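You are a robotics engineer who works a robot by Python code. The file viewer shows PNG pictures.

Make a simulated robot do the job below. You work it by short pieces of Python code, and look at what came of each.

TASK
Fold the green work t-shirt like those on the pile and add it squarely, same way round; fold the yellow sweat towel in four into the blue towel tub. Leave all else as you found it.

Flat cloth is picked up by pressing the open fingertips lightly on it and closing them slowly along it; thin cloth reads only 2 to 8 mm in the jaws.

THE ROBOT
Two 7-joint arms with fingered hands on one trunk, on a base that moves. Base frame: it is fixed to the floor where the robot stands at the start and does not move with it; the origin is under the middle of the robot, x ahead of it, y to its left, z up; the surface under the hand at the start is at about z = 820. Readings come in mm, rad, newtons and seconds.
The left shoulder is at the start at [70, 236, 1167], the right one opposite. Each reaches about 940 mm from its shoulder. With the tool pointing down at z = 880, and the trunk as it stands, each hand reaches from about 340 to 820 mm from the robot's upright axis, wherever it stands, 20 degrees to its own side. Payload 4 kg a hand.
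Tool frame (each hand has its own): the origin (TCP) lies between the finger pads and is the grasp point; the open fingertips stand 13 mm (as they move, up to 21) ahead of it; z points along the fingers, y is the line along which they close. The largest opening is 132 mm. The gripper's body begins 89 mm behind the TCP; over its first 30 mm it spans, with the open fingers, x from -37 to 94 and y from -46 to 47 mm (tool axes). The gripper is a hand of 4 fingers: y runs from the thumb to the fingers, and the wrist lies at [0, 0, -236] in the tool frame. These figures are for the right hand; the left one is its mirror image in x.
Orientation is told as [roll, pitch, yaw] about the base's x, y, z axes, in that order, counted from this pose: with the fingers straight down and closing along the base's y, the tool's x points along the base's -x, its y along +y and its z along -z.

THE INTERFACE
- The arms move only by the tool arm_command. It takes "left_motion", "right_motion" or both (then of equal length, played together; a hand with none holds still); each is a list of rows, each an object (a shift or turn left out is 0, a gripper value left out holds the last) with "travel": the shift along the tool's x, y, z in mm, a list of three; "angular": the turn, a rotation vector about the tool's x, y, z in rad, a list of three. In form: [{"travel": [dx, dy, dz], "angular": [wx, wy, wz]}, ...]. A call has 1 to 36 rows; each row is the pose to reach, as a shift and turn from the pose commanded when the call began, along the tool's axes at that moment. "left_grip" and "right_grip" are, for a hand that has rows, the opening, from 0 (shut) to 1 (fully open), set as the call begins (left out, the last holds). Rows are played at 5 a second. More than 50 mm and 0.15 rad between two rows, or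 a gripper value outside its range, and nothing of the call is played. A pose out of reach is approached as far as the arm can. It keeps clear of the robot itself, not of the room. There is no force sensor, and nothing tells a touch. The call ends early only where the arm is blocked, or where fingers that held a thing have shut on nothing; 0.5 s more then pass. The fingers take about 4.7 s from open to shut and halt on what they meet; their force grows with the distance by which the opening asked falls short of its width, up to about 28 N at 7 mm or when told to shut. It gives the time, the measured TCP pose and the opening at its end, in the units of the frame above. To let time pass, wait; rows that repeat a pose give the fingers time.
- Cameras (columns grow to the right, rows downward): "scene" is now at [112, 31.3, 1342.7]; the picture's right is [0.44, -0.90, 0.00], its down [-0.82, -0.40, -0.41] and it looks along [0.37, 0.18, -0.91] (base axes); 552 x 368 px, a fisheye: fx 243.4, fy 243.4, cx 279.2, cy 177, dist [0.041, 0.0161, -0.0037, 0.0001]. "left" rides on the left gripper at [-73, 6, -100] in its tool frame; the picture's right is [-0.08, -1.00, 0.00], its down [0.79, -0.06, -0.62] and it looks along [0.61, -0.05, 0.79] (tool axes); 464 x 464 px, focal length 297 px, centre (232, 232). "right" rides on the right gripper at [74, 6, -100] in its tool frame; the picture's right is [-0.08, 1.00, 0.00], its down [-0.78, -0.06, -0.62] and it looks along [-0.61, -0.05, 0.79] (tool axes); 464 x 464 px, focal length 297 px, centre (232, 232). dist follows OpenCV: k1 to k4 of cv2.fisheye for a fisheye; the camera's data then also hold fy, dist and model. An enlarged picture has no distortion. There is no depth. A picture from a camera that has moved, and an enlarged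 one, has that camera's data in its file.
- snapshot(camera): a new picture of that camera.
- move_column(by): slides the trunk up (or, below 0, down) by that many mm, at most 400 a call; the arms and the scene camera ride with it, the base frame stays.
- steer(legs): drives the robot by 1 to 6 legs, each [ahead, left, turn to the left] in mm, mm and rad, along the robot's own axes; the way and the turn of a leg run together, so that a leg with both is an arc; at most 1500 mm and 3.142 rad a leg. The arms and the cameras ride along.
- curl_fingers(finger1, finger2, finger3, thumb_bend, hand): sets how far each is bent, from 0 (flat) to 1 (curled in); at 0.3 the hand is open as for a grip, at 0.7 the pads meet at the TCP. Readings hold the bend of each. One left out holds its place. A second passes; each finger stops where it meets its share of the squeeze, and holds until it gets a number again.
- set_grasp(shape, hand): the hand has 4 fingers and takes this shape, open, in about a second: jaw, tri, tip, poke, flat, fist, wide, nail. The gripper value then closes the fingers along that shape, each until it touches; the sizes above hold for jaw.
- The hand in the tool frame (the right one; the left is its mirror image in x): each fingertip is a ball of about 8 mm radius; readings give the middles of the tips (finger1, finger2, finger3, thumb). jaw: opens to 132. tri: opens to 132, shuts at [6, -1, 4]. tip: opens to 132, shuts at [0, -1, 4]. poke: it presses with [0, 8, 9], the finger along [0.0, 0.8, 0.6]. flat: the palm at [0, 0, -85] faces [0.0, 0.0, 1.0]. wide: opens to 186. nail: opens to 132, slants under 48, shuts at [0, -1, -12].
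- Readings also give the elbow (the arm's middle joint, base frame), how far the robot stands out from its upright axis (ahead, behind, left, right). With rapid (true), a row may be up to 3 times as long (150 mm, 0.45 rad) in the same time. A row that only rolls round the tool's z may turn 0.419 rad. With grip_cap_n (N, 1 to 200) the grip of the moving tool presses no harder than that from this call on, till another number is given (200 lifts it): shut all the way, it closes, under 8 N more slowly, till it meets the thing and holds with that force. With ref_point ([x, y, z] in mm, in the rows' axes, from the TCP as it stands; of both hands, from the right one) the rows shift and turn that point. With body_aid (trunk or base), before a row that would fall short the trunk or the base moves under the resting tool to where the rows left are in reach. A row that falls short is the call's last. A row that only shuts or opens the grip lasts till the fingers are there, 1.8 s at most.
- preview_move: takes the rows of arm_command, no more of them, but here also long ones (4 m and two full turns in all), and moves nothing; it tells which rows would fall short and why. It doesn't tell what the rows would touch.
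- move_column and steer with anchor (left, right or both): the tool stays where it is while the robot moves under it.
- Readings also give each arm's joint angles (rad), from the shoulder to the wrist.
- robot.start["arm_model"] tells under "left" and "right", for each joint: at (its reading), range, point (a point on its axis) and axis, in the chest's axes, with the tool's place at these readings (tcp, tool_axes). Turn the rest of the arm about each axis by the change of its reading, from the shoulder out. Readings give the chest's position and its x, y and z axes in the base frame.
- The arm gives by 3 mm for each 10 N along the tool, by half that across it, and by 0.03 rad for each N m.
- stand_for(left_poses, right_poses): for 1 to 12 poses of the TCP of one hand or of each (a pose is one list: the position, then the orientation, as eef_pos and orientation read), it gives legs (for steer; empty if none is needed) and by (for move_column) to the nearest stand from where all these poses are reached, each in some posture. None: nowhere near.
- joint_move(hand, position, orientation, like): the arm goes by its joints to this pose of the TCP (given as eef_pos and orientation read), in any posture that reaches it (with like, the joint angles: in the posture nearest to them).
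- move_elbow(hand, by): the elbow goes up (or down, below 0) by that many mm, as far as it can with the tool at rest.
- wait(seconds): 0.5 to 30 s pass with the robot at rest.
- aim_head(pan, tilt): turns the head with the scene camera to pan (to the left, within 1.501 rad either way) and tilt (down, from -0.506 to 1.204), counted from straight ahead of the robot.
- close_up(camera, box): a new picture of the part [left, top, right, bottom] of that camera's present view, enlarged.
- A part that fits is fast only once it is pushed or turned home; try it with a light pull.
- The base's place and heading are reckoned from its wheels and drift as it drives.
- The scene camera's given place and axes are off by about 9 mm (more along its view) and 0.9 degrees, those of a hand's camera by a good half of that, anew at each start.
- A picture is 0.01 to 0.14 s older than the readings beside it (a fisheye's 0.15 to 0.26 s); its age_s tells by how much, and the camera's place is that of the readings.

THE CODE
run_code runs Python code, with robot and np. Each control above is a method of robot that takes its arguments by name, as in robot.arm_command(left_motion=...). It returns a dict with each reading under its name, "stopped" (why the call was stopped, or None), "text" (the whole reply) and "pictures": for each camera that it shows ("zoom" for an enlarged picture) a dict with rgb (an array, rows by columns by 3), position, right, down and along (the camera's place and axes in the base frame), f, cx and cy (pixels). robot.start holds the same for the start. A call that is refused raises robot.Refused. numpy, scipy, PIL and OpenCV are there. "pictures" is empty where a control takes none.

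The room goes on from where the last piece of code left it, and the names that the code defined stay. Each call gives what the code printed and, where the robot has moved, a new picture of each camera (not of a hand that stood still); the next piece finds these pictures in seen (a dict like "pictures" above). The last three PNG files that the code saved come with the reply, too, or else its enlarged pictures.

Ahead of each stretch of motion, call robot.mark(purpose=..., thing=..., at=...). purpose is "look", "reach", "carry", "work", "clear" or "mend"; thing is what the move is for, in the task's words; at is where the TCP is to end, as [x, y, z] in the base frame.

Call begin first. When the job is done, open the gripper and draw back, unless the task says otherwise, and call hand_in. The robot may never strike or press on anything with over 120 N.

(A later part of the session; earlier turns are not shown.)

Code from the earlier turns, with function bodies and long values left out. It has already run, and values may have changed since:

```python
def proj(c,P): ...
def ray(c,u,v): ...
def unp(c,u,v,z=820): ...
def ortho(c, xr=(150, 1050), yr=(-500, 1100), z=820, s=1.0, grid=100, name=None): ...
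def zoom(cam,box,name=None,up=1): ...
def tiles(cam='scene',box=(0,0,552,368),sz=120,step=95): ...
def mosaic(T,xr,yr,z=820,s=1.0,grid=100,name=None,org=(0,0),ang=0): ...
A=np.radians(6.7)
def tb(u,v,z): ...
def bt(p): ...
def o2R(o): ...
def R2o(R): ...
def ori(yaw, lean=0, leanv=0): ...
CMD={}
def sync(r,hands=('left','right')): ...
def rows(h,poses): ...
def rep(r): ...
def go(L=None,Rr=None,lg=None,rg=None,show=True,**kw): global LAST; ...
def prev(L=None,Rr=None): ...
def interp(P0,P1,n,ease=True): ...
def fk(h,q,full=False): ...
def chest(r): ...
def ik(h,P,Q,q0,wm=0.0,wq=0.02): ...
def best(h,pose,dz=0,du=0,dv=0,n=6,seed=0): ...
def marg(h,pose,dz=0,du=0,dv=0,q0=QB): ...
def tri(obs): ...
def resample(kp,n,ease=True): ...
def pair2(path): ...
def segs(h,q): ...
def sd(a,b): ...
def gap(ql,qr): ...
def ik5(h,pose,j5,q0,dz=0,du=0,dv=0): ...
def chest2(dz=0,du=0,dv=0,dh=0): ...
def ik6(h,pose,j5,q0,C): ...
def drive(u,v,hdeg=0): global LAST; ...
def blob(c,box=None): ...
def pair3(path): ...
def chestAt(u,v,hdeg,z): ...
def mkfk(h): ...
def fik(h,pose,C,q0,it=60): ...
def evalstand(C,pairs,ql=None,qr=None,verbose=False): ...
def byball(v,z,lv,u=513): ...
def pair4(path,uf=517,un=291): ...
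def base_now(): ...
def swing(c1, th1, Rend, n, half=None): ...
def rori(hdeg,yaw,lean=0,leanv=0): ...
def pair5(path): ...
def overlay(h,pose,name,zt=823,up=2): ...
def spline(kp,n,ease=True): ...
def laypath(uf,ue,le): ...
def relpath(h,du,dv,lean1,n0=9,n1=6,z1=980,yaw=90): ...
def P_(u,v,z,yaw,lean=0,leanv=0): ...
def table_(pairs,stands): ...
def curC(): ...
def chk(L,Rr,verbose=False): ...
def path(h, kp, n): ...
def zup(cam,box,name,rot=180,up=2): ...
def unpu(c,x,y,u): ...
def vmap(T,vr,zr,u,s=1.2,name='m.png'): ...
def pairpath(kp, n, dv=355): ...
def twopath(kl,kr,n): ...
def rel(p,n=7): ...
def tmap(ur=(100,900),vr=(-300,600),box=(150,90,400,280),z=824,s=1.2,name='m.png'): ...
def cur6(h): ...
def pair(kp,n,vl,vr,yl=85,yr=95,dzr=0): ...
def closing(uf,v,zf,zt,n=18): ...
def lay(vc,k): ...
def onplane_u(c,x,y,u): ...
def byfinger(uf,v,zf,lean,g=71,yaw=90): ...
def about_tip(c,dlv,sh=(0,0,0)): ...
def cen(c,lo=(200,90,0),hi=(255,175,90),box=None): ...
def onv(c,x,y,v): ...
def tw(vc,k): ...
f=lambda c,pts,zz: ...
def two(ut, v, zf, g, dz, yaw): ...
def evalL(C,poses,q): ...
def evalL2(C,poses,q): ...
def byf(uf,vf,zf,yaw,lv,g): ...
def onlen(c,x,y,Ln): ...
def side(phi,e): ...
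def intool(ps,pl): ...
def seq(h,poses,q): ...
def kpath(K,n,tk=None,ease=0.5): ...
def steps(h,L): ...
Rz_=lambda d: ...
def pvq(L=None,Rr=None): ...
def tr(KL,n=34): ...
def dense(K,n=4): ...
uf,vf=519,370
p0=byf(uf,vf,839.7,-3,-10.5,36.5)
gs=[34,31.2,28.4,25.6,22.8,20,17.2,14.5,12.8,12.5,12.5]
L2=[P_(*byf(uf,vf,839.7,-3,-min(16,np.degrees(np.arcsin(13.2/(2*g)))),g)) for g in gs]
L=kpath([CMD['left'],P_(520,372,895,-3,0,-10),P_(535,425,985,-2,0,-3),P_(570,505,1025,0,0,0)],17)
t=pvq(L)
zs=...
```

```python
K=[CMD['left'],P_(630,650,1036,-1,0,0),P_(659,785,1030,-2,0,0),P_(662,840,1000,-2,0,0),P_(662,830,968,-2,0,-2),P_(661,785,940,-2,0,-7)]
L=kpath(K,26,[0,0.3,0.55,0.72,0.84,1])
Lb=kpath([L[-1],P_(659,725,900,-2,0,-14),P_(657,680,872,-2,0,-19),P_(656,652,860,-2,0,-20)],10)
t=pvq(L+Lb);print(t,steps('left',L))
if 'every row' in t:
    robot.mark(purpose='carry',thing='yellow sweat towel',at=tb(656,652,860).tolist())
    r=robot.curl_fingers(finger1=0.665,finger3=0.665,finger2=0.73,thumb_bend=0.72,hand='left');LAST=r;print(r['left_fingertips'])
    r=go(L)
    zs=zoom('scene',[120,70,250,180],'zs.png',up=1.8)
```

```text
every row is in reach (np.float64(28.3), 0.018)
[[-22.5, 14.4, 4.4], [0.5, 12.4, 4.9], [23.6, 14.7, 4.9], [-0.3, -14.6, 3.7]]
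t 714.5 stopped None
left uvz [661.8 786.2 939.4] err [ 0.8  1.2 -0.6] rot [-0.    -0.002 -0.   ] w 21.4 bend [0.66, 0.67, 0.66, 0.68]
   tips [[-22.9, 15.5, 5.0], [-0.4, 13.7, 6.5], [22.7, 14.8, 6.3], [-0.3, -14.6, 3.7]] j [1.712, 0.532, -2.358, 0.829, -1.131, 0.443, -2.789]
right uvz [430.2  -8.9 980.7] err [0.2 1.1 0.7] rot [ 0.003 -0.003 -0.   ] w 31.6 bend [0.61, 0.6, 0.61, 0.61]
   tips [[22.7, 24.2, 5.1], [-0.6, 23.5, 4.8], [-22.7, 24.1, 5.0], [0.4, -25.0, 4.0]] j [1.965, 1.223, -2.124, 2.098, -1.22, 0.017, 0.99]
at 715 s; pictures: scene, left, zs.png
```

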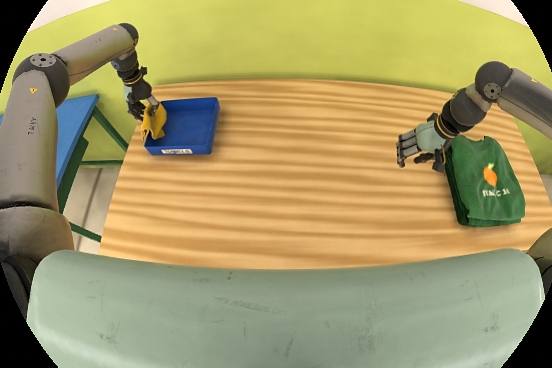

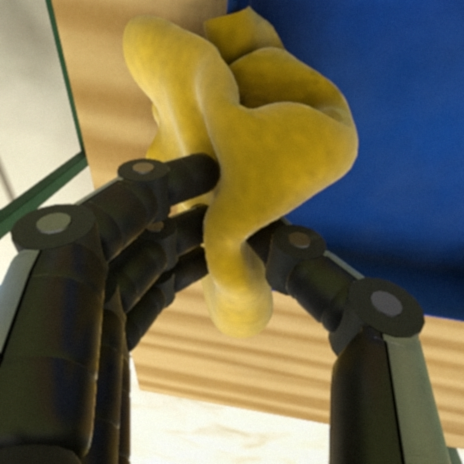

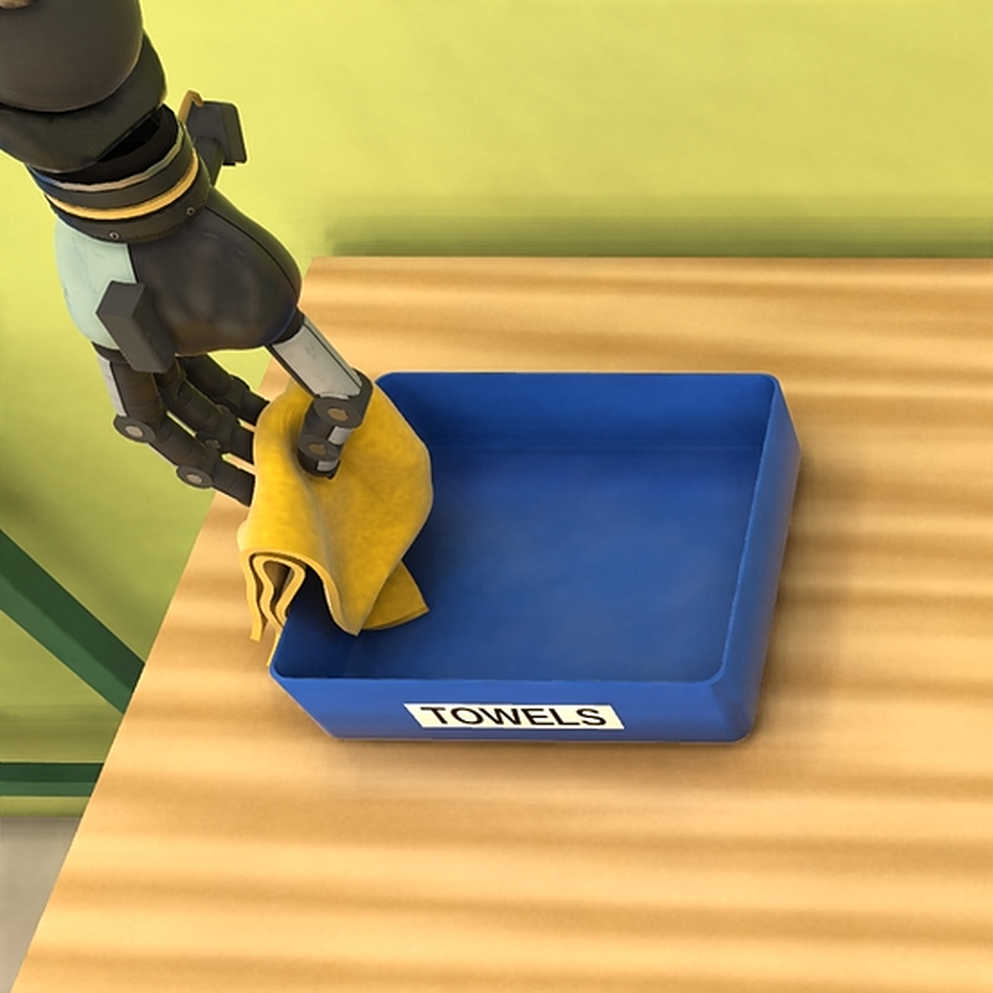

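```python
zs=zoom('scene',[135,105,180,150],'zs.png',up=1.7)
zl=zoom('left',[100,0,380,200],'zl.png',up=2)
```

```text
at 715 s; pictures: zs.png, zl.png
```

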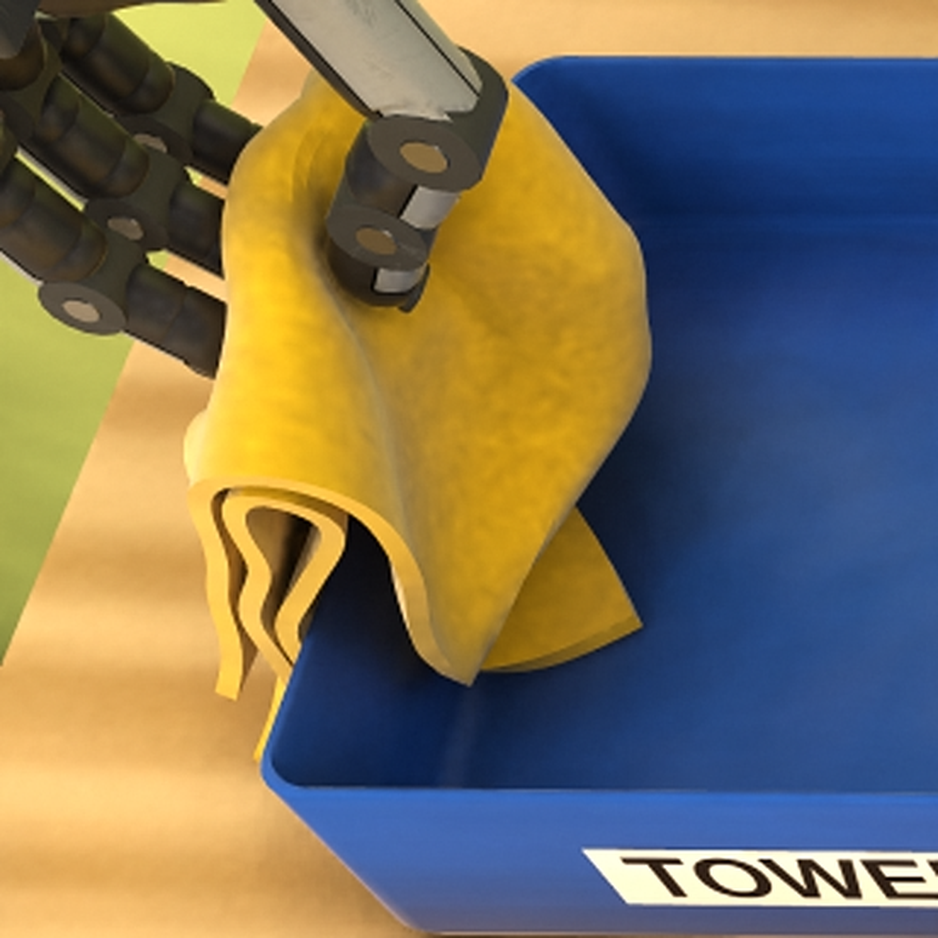

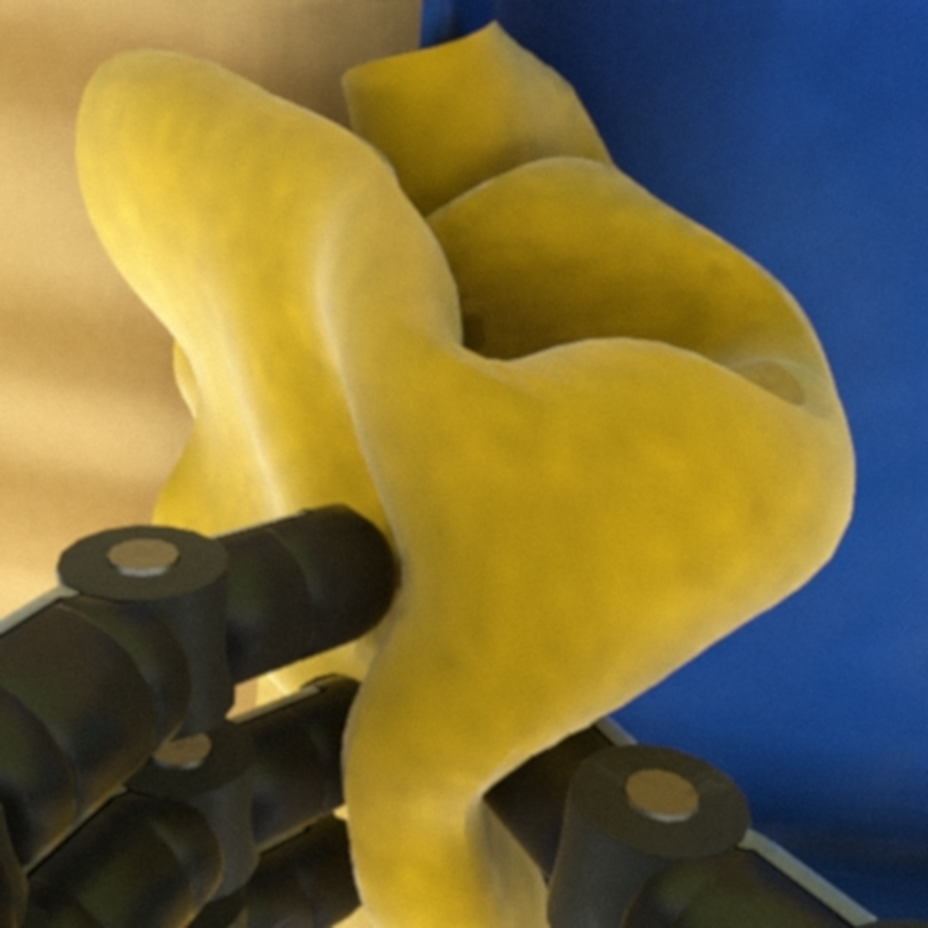

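```python
K=[CMD['left'],P_(660,792,1000,-1,-3,-9),P_(655,815,1040,0,-6,-11),P_(652,880,1030,0,-10,-14)]
L=kpath(K,14,[0,0.35,0.62,1])
Lb=kpath([L[-1],P_(652,885,985,0,-10,-14),P_(653,860,952,0,-9,-14),P_(656,790,935,-2,-3,-14)],10)
t=pvq(L+Lb);print(t,steps('left',L))
if 'every row' in t:
    robot.mark(purpose='mend',thing='yellow sweat towel (bottom layer caught on the rim)',at=L[-1][0].tolist())
    r=go(L)
    zs=zoom('scene',[100,70,190,160],'zs.png',up=1.8)
```

```text
every row is in reach (np.float64(18.6), 0.023)
t 718.5 stopped None
left uvz [ 651.6  880.9 1029.5] err [-0.4  0.9 -0.5] rot [-0.003  0.001  0.001] w 21.2 bend [0.66, 0.67, 0.66, 0.69]
   tips [[-22.9, 15.5, 5.0], [-0.4, 13.7, 6.5], [22.7, 14.8, 6.3], [0.0, -12.7, 4.1]] j [1.969, 0.794, -2.367, 1.107, -1.141, 0.183, -2.786]
right uvz [430.2  -8.6 980.9] err [0.2 1.4 0.9] rot [ 0.003 -0.003 -0.   ] w 31.6 bend [0.61, 0.6, 0.61, 0.61]
   tips [[22.7, 24.2, 5.1], [-0.6, 23.5, 4.8], [-22.7, 24.1, 5.0], [0.4, -25.0, 4.0]] j [1.965, 1.223, -2.124, 2.096, -1.22, 0.017, 0.99]
at 719 s; pictures: scene, left, zs.png
```

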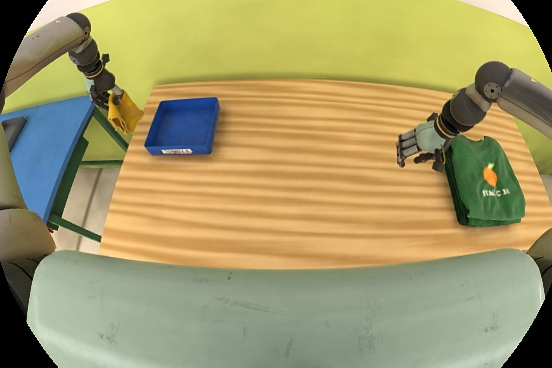

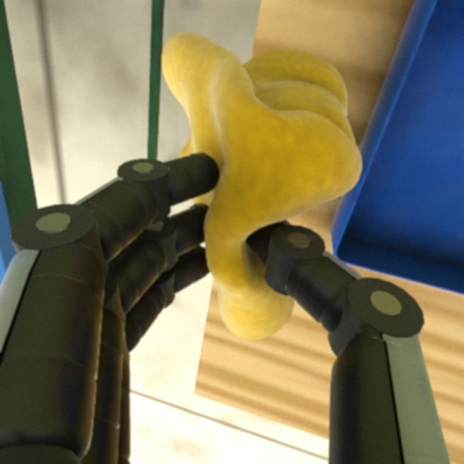

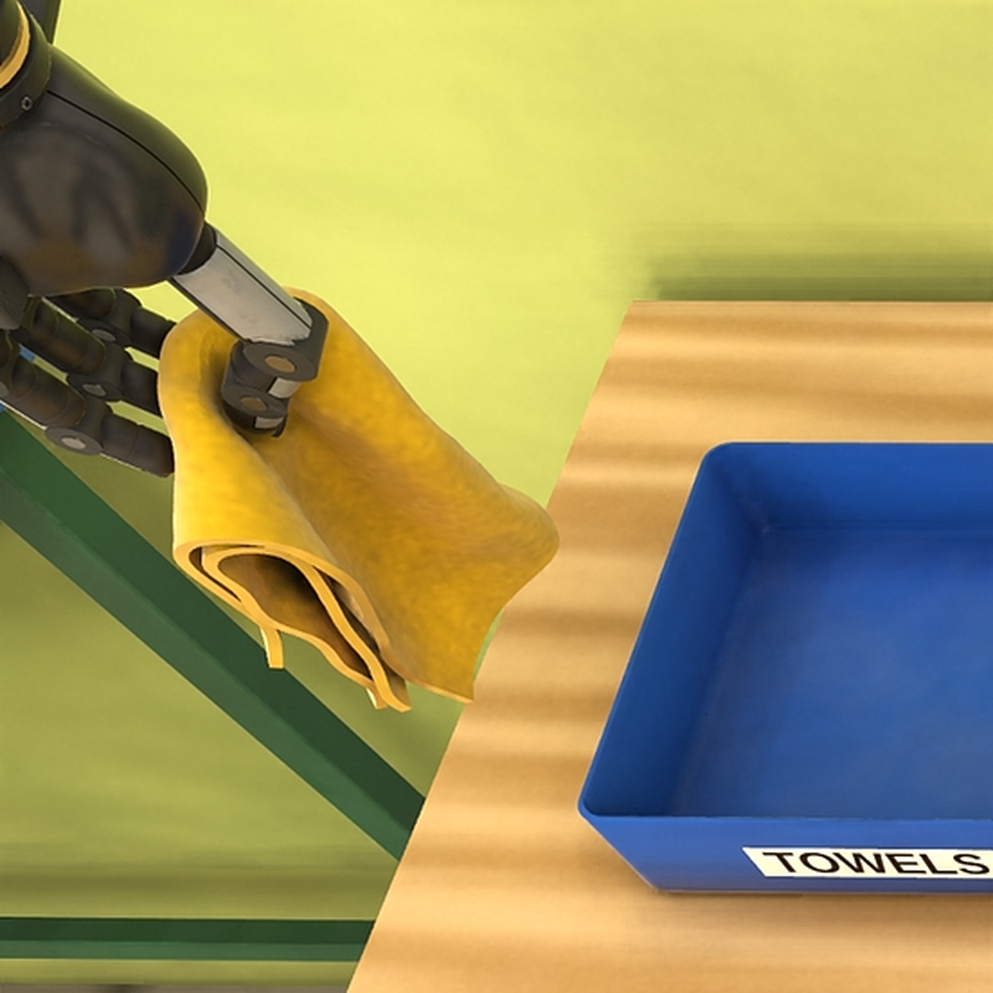

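```python
for z_ in (900,915,930,945):
    print(z_,f(zs,[(472/1.8,700/1.8),(558/1.8,540/1.8),(405/1.8,708/1.8),(275/1.8,667/1.8)],z_),f(seen['left'],[(345,80),(290,50),(360,165)],z_))
zl=zoom('left',[140,10,380,220],'zl.png',up=2)
zs1=zoom('scene',[105,95,150,140],'zs.png',up=1.7)
```

```text
900 [[593.0, 832.0], [680.0, 819.0], [590.0, 858.0], [612.0, 919.0]] [[711.0, 837.0], [725.0, 878.0], [657.0, 810.0]]
915 [[581.0, 820.0], [666.0, 807.0], [578.0, 845.0], [600.0, 905.0]] [[711.0, 839.0], [724.0, 877.0], [660.0, 814.0]]
930 [[569.0, 807.0], [651.0, 795.0], [565.0, 832.0], [587.0, 890.0]] [[711.0, 840.0], [723.0, 876.0], [664.0, 817.0]]
945 [[557.0, 795.0], [637.0, 783.0], [553.0, 819.0], [574.0, 876.0]] [[711.0, 842.0], [722.0, 875.0], [667.0, 820.0]]
at 719 s; pictures: zl.png, zs.png
```

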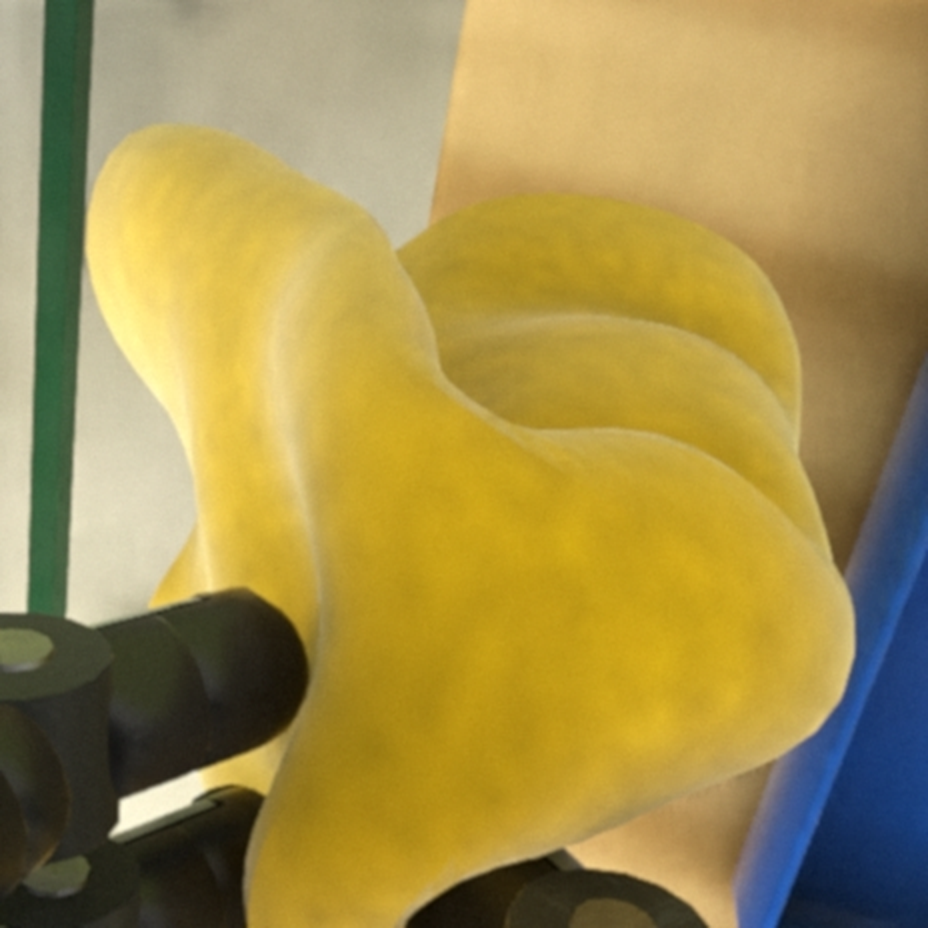

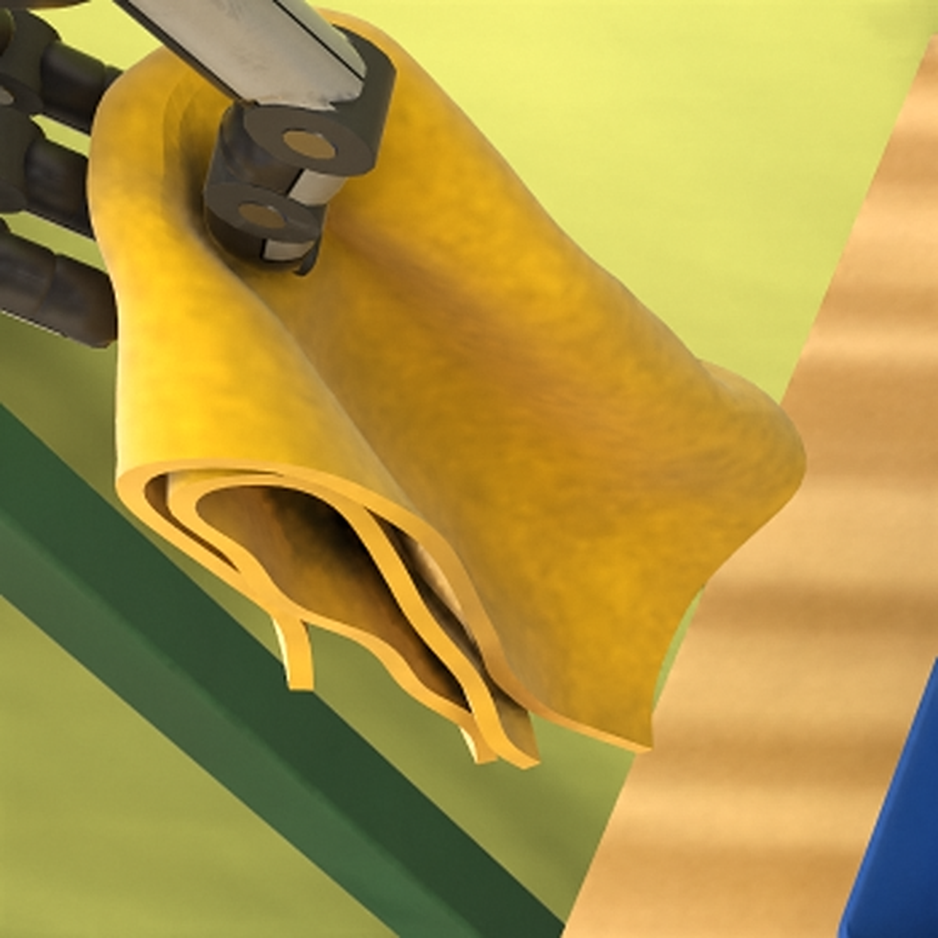

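```python
K=[CMD['left'],P_(652,890,990,0,-10,-14),P_(653,875,953,0,-10,-14),P_(656,815,942,-1,-6,-14),P_(659,760,925,-2,-2,-15)]
L=kpath(K,17,[0,0.22,0.45,0.73,1])
Lb=kpath([L[-1],P_(658,715,893,-2,0,-17),P_(657,680,872,-2,0,-19),P_(656,652,860,-2,0,-20)],10)
t=pvq(L+Lb);print(t,steps('left',L))
if 'every row' in t:
    robot.mark(purpose='carry',thing='yellow sweat towel',at=tb(656,652,860).tolist())
    r=go(L)
    zs=zoom('scene',[125,85,225,170],'zs.png',up=1.8)
```

```text
every row is in reach (np.float64(17.9), 0.023)
t 723.5 stopped None
left uvz [658.7 760.6 924.6] err [-0.3  0.6 -0.4] rot [-0.001 -0.002 -0.003] w 21.2 bend [0.66, 0.67, 0.66, 0.69]
   tips [[-22.9, 15.5, 5.0], [-0.4, 13.7, 6.5], [22.7, 14.8, 6.3], [0.0, -12.7, 4.1]] j [1.689, 0.522, -2.264, 0.967, -1.182, 0.187, -2.665]
right uvz [430.3  -9.1 980.7] err [0.3 0.9 0.7] rot [ 0.003 -0.003 -0.   ] w 31.6 bend [0.61, 0.6, 0.61, 0.61]
   tips [[22.7, 24.2, 5.1], [-0.6, 23.5, 4.8], [-22.7, 24.1, 5.0], [0.4, -25.0, 4.0]] j [1.965, 1.225, -2.124, 2.098, -1.22, 0.017, 0.991]
at 724 s; pictures: scene, left, zs.png
```

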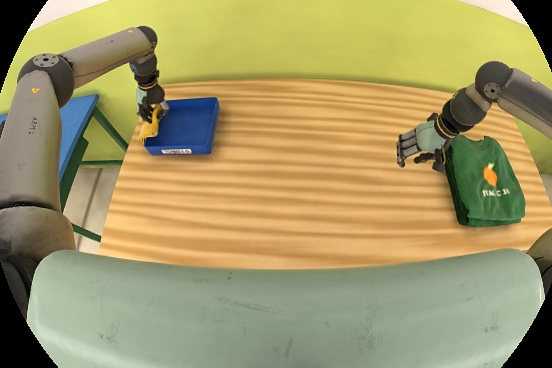

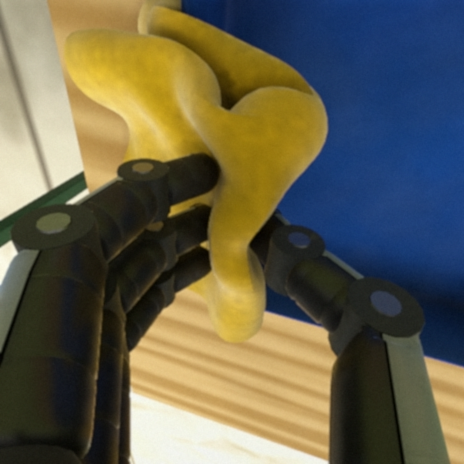

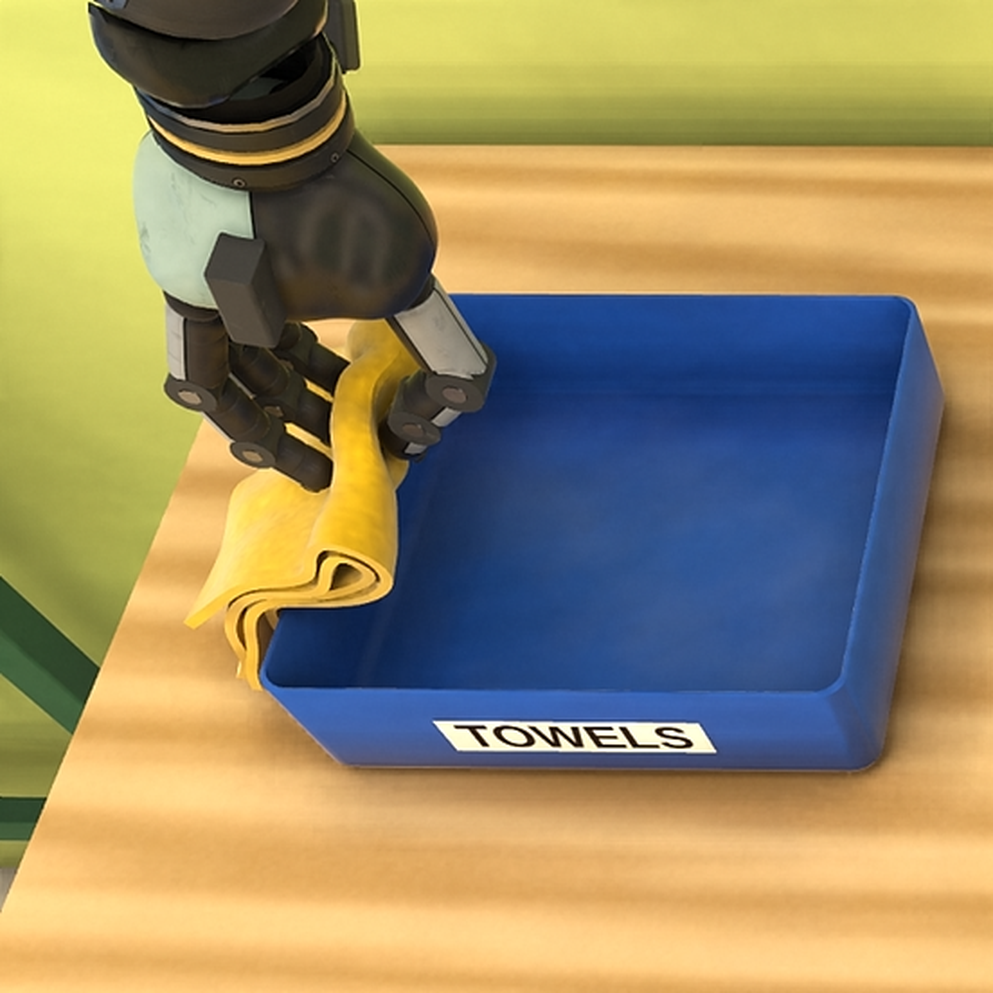

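```python
Lb=kpath([CMD['left'],P_(658,715,896,-2,0,-17),P_(657,680,876,-2,0,-19),P_(656,650,866,-2,0,-20)],12)
t=pvq(Lb);print(t,steps('left',Lb))
if 'every row' in t:
    robot.mark(purpose='carry',thing='yellow sweat towel',at=Lb[-1][0].tolist())
    r=go(Lb)
    zs=zoom('scene',[135,85,230,170],'zs.png',up=1.8)
```

```text
every row is in reach (np.float64(14.0), 0.013)
t 726.8 stopped None
left uvz [656.1 650.7 865.4] err [ 0.1  0.7 -0.6] rot [-0.002  0.     0.002] w 21.1 bend [0.66, 0.67, 0.66, 0.68]
   tips [[-22.9, 15.5, 5.0], [-0.4, 13.7, 6.5], [22.7, 14.8, 6.3], [0.0, -12.7, 4.1]] j [1.538, 0.232, -2.264, 0.813, -1.232, 0.166, -2.501]
right uvz [430.3 -10.1 980.6] err [ 0.3 -0.1  0.6] rot [ 0.003 -0.003 -0.   ] w 31.6 bend [0.61, 0.6, 0.61, 0.61]
   tips [[22.7, 24.2, 5.1], [-0.6, 23.5, 4.8], [-22.7, 24.1, 5.0], [0.4, -25.0, 4.0]] j [1.967, 1.225, -2.124, 2.098, -1.22, 0.017, 0.991]
at 727 s; pictures: scene, left, zs.png
```

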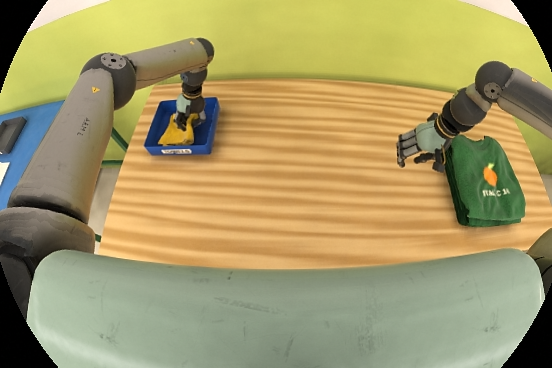

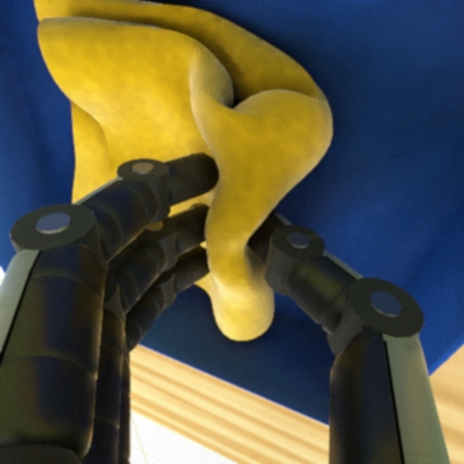

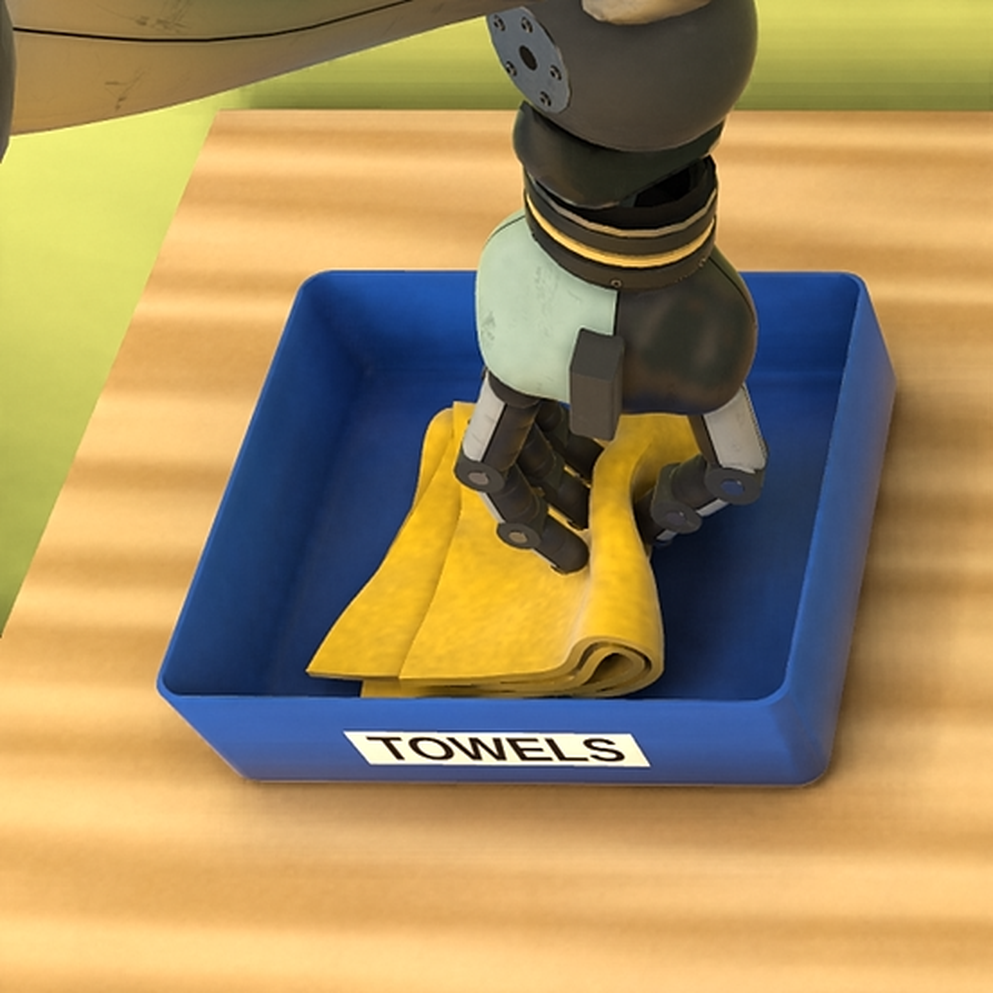

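```python
L=kpath([CMD['left'],P_(656,648,861,-2,0,-11)],5)
L2=kpath([L[-1],P_(656,638,876,-2,0,-6),P_(655,620,900,-2,0,-4),P_(645,600,950,-2,-3,0)],11)
t=pvq(L+L2);print(t,steps('left',L))
if 'every row' in t:
    robot.mark(purpose='clear',thing='yellow sweat towel',at=L2[-1][0].tolist())
    r=go(L,lg=0.26)
    zoom('left',[0,0,464,400],'zl0.png',up=1.5)
    r=go(L2)
    zs=zoom('scene',[135,85,230,170],'zs.png',up=1.8)
```

```text
every row is in reach (np.float64(1.3), 0.039)
t 728.2 stopped None
left uvz [656.  648.8 860.8] err [-0.   0.8 -0.2] rot [0.002 0.001 0.001] w 34.9 bend [0.6, 0.6, 0.6, 0.59]
   tips [[-22.5, 24.4, 4.4], [0.5, 24.8, 5.0], [22.8, 25.2, 6.1], [0.1, -26.2, 3.5]] j [1.545, 0.333, -2.203, 0.867, -1.161, 0.222, -2.545]
right uvz [430.2  -9.8 980.7] err [0.2 0.2 0.7] rot [ 0.003 -0.003 -0.   ] w 31.6 bend [0.61, 0.6, 0.61, 0.61]
   tips [[22.7, 24.2, 5.1], [-0.6, 23.5, 4.8], [-22.7, 24.1, 5.0], [0.4, -25.0, 4.0]] j [1.965, 1.225, -2.124, 2.098, -1.22, 0.017, 0.991]
t 730.9 stopped None
left uvz [644.5 601.2 950.2] err [-0.5  1.2  0.2] rot [-0.004 -0.002  0.002] w 34.7 bend [0.6, 0.6, 0.6, 0.59]
   tips [[-22.5, 24.4, 4.4], [0.5, 24.8, 5.0], [22.8, 25.2, 6.1], [0.1, -26.2, 3.5]] j [1.714, 0.539, -2.039, 1.225, -1.19, 0.209, -2.443]
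right uvz [430.2  -9.7 980.7] err [0.2 0.3 0.7] rot [ 0.003 -0.003 -0.   ] w 31.6 bend [0.61, 0.6, 0.61, 0.61]
   tips [[22.7, 24.2, 5.1], [-0.6, 23.5, 4.8], [-22.7, 24.1, 5.0], [0.4, -25.0, 4.0]] j [1.965, 1.223, -2.124, 2.096, -1.22, 0.017, 0.99]
at 731 s; pictures: scene, left, zl0.png, zs.png
```

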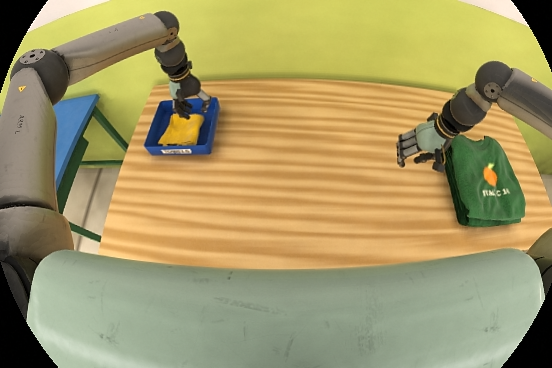

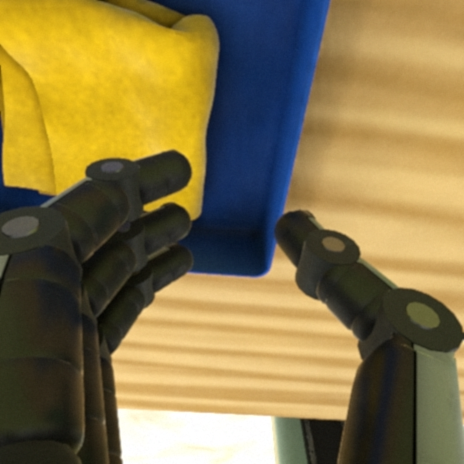

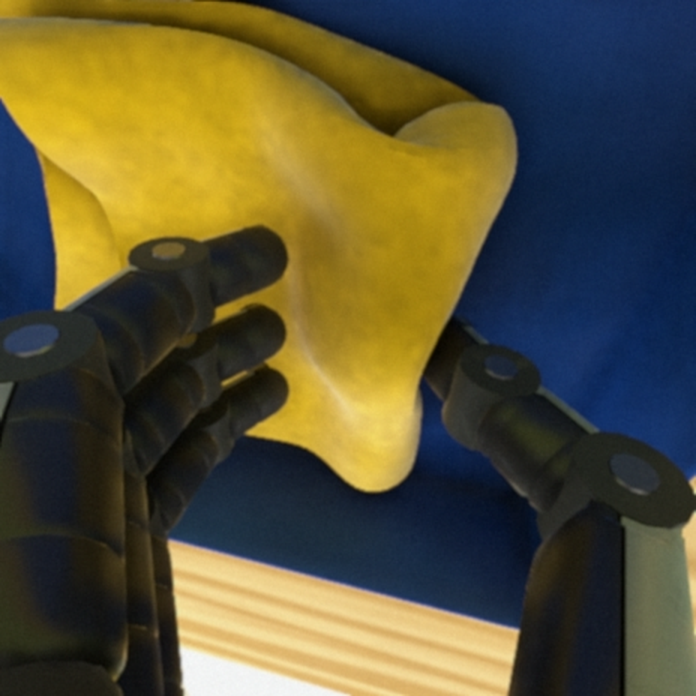

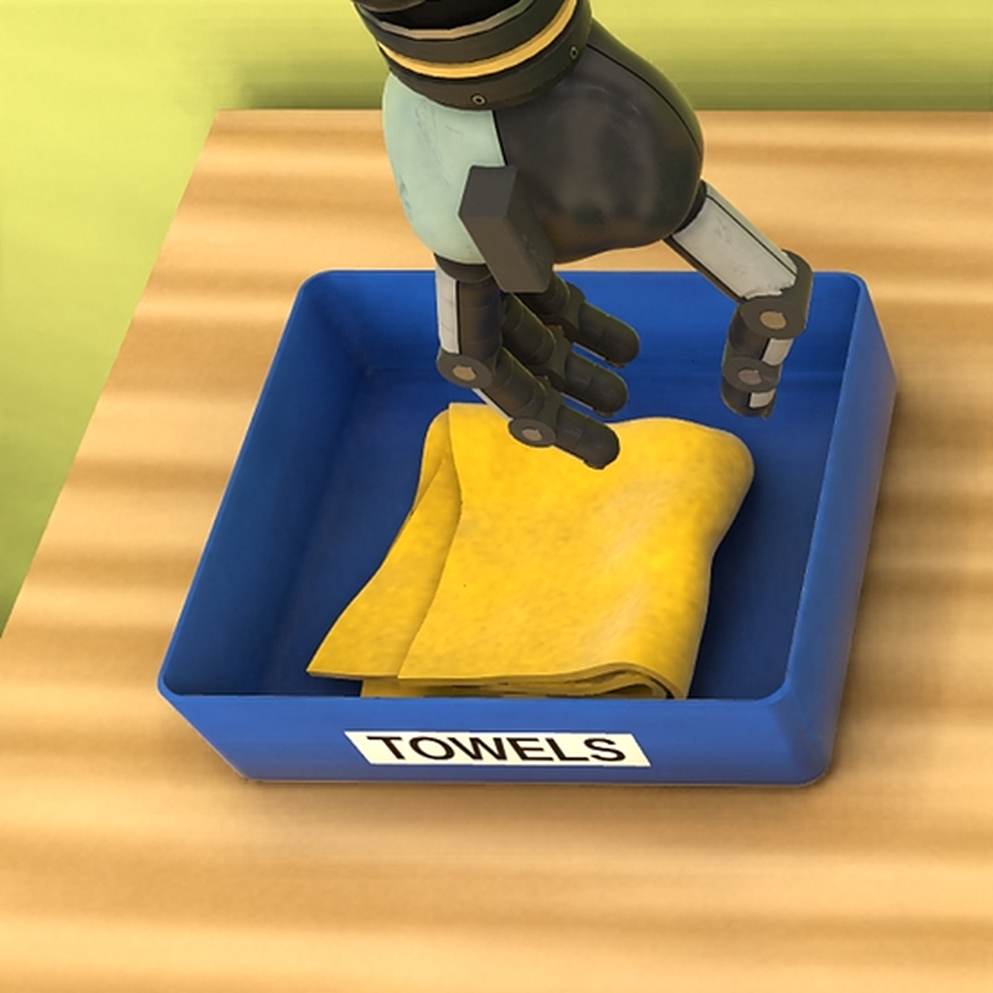

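```python
zs=zoom('scene',[155,108,210,150],'zs.png',up=2)
zl=zoom('left',[0,0,240,240],'zl.png',up=2)
mosaic([zs],(540,780),(560,820),z=834,s=3.5,grid=50,ang=A,name='m.png');
```

```text
at 731 s; pictures: zs.png, zl.png, m.png
```

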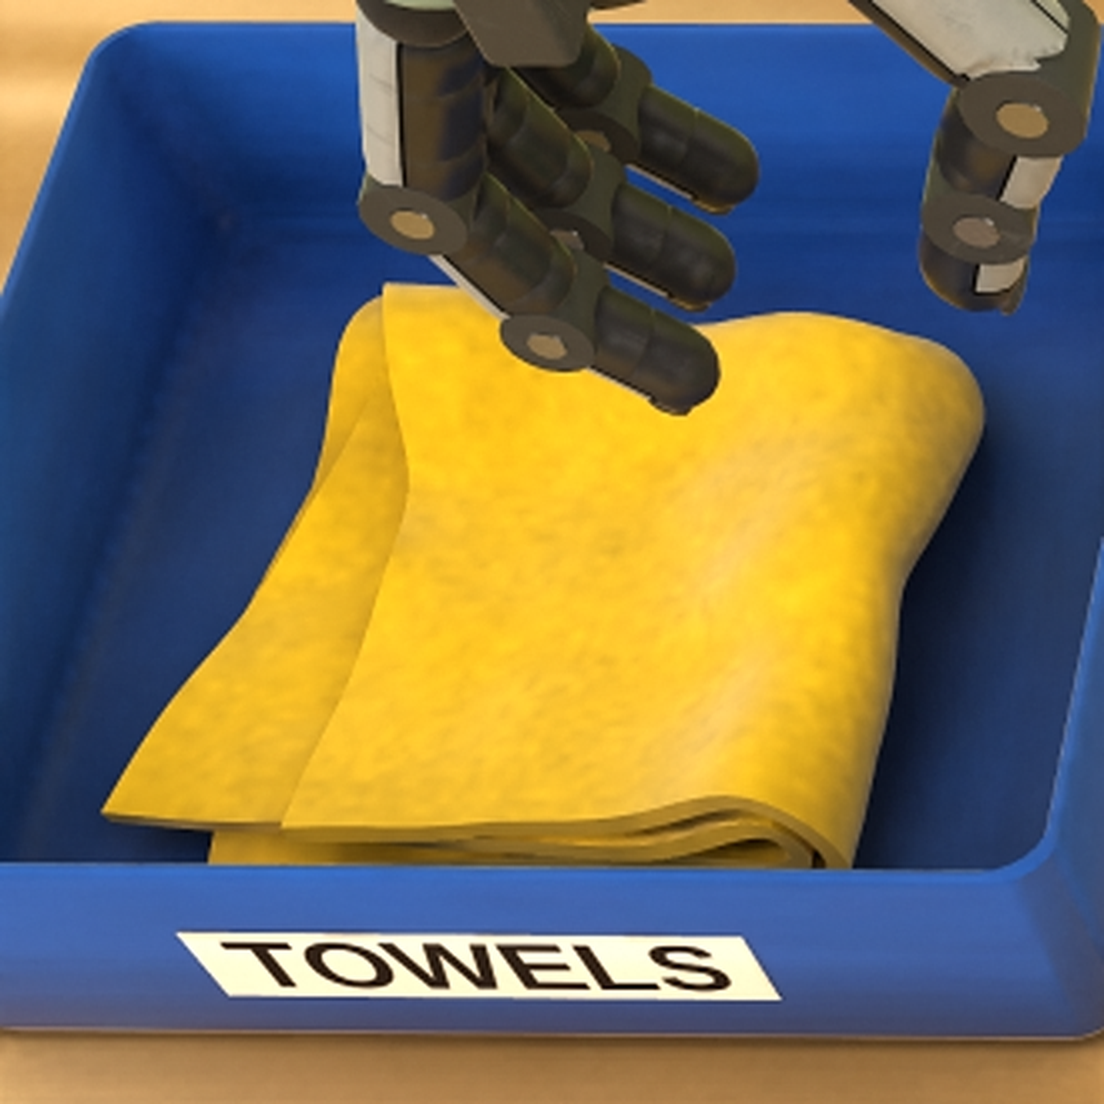

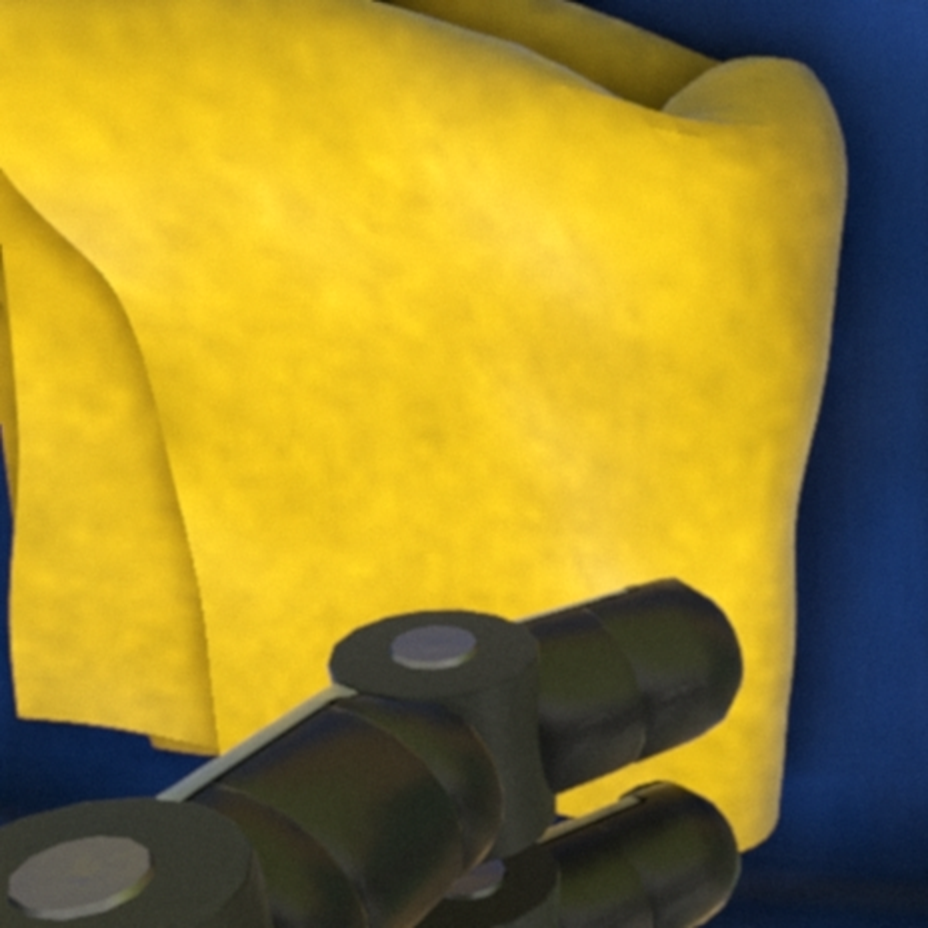

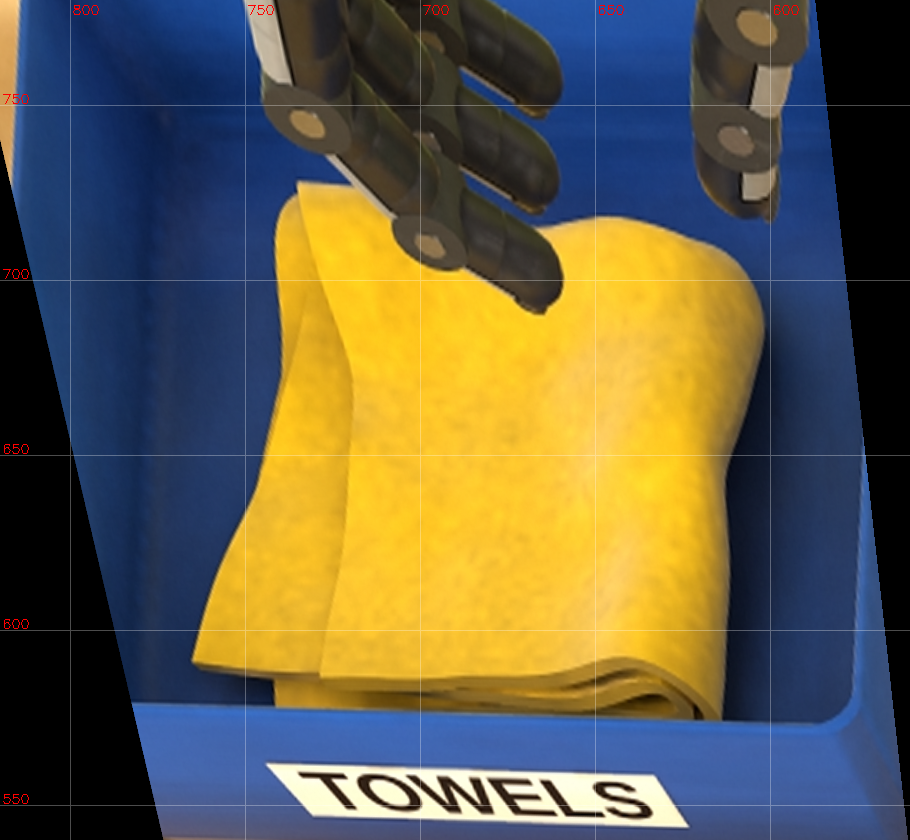

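```python
L=kpath([CMD['left'],P_(670,710,962,4,-6,3),P_(690,815,945,12,-10,6)],14)
t=pvq(L);print(t,steps('left',L))
if 'every row' in t:
    robot.mark(purpose='look',thing='yellow sweat towel in the tub',at=L[-1][0].tolist())
    r=go(L,lg=1.0)
    cl=r['pictures']['left']
    c0=proj(cl,tb(655,720,830));print(c0)
    x0=int(np.clip(c0[0]-130,0,204));y0=int(np.clip(c0[1]-130,0,204))
    zl=zoom('left',[x0,y0,x0+260,y0+260],'zl.png',up=2.2)
    zs=zoom('scene',[150,100,215,150],'zs.png',up=1.8)
```

```text
every row is in reach (np.float64(19.6), 0.027)
t 734.7 stopped None
left uvz [690.5 815.4 944.1] err [ 0.5  0.4 -0.9] rot [-0.001  0.001 -0.001] w 131.2 bend [0.3, 0.3, 0.3, 0.3]
   tips [[-23.2, 74.8, 4.7], [0.1, 74.0, 4.9], [22.7, 73.9, 4.7], [0.5, -75.7, 3.1]] j [1.63, 0.682, -2.135, 0.7, -1.035, 0.506, -2.751]
right uvz [430.1  -8.6 980.9] err [0.1 1.4 0.9] rot [ 0.003 -0.003 -0.   ] w 31.6 bend [0.61, 0.6, 0.61, 0.61]
   tips [[22.7, 24.2, 5.1], [-0.6, 23.5, 4.8], [-22.7, 24.1, 5.0], [0.4, -25.0, 4.0]] j [1.965, 1.223, -2.124, 2.098, -1.22, 0.017, 0.99]
Traceback (most recent call last):
  File "code298", line 6, in <module>
    cl=r['pictures']['left']
       ~~~~~~~~~~~~~^^^^^^^^
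KeyError: 'left'
at 735 s; pictures: scene, left
```

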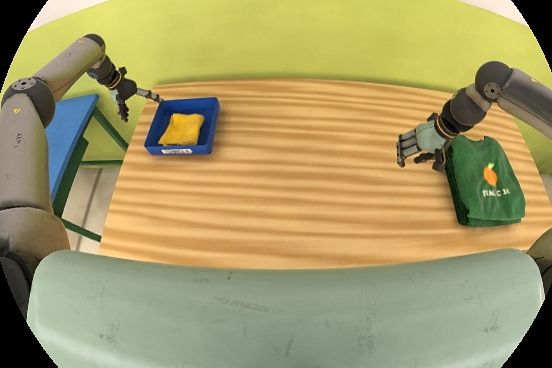

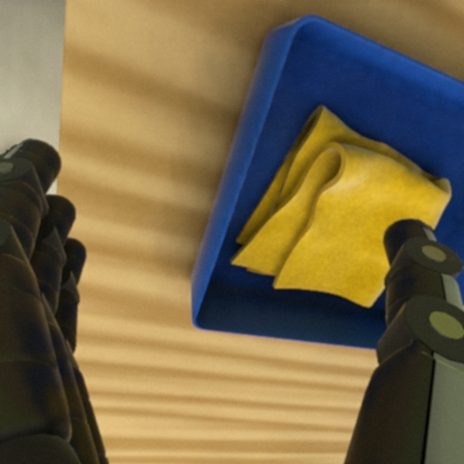

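```python
zl=zoom('left',[215,85,464,325],'zl.png',up=2.2)
zs=zoom('scene',[140,90,230,165],'zs.png',up=1.7)
zp=zoom('scene',[430,125,540,235],'zp.png',up=1.7)
cl=seen['left']
print('L1',f(cl,[(236,241)],825),'L3',f(cl,[(231,263)],830),'L2',f(cl,[(247,270)],828),'L4',f(cl,[(274,287)],835),'far',f(cl,[(322,106)],828),'spine',f(cl,[(450,183),(372,306)],835))
```

```text
L1 [[616.0, 772.0]] L3 [[594.0, 772.0]] L2 [[588.0, 754.0]] L4 [[577.0, 724.0]] far [[741.0, 741.0]] spine [[712.0, 603.0], [567.0, 603.0]]
at 735 s; pictures: zl.png, zs.png, zp.png
```

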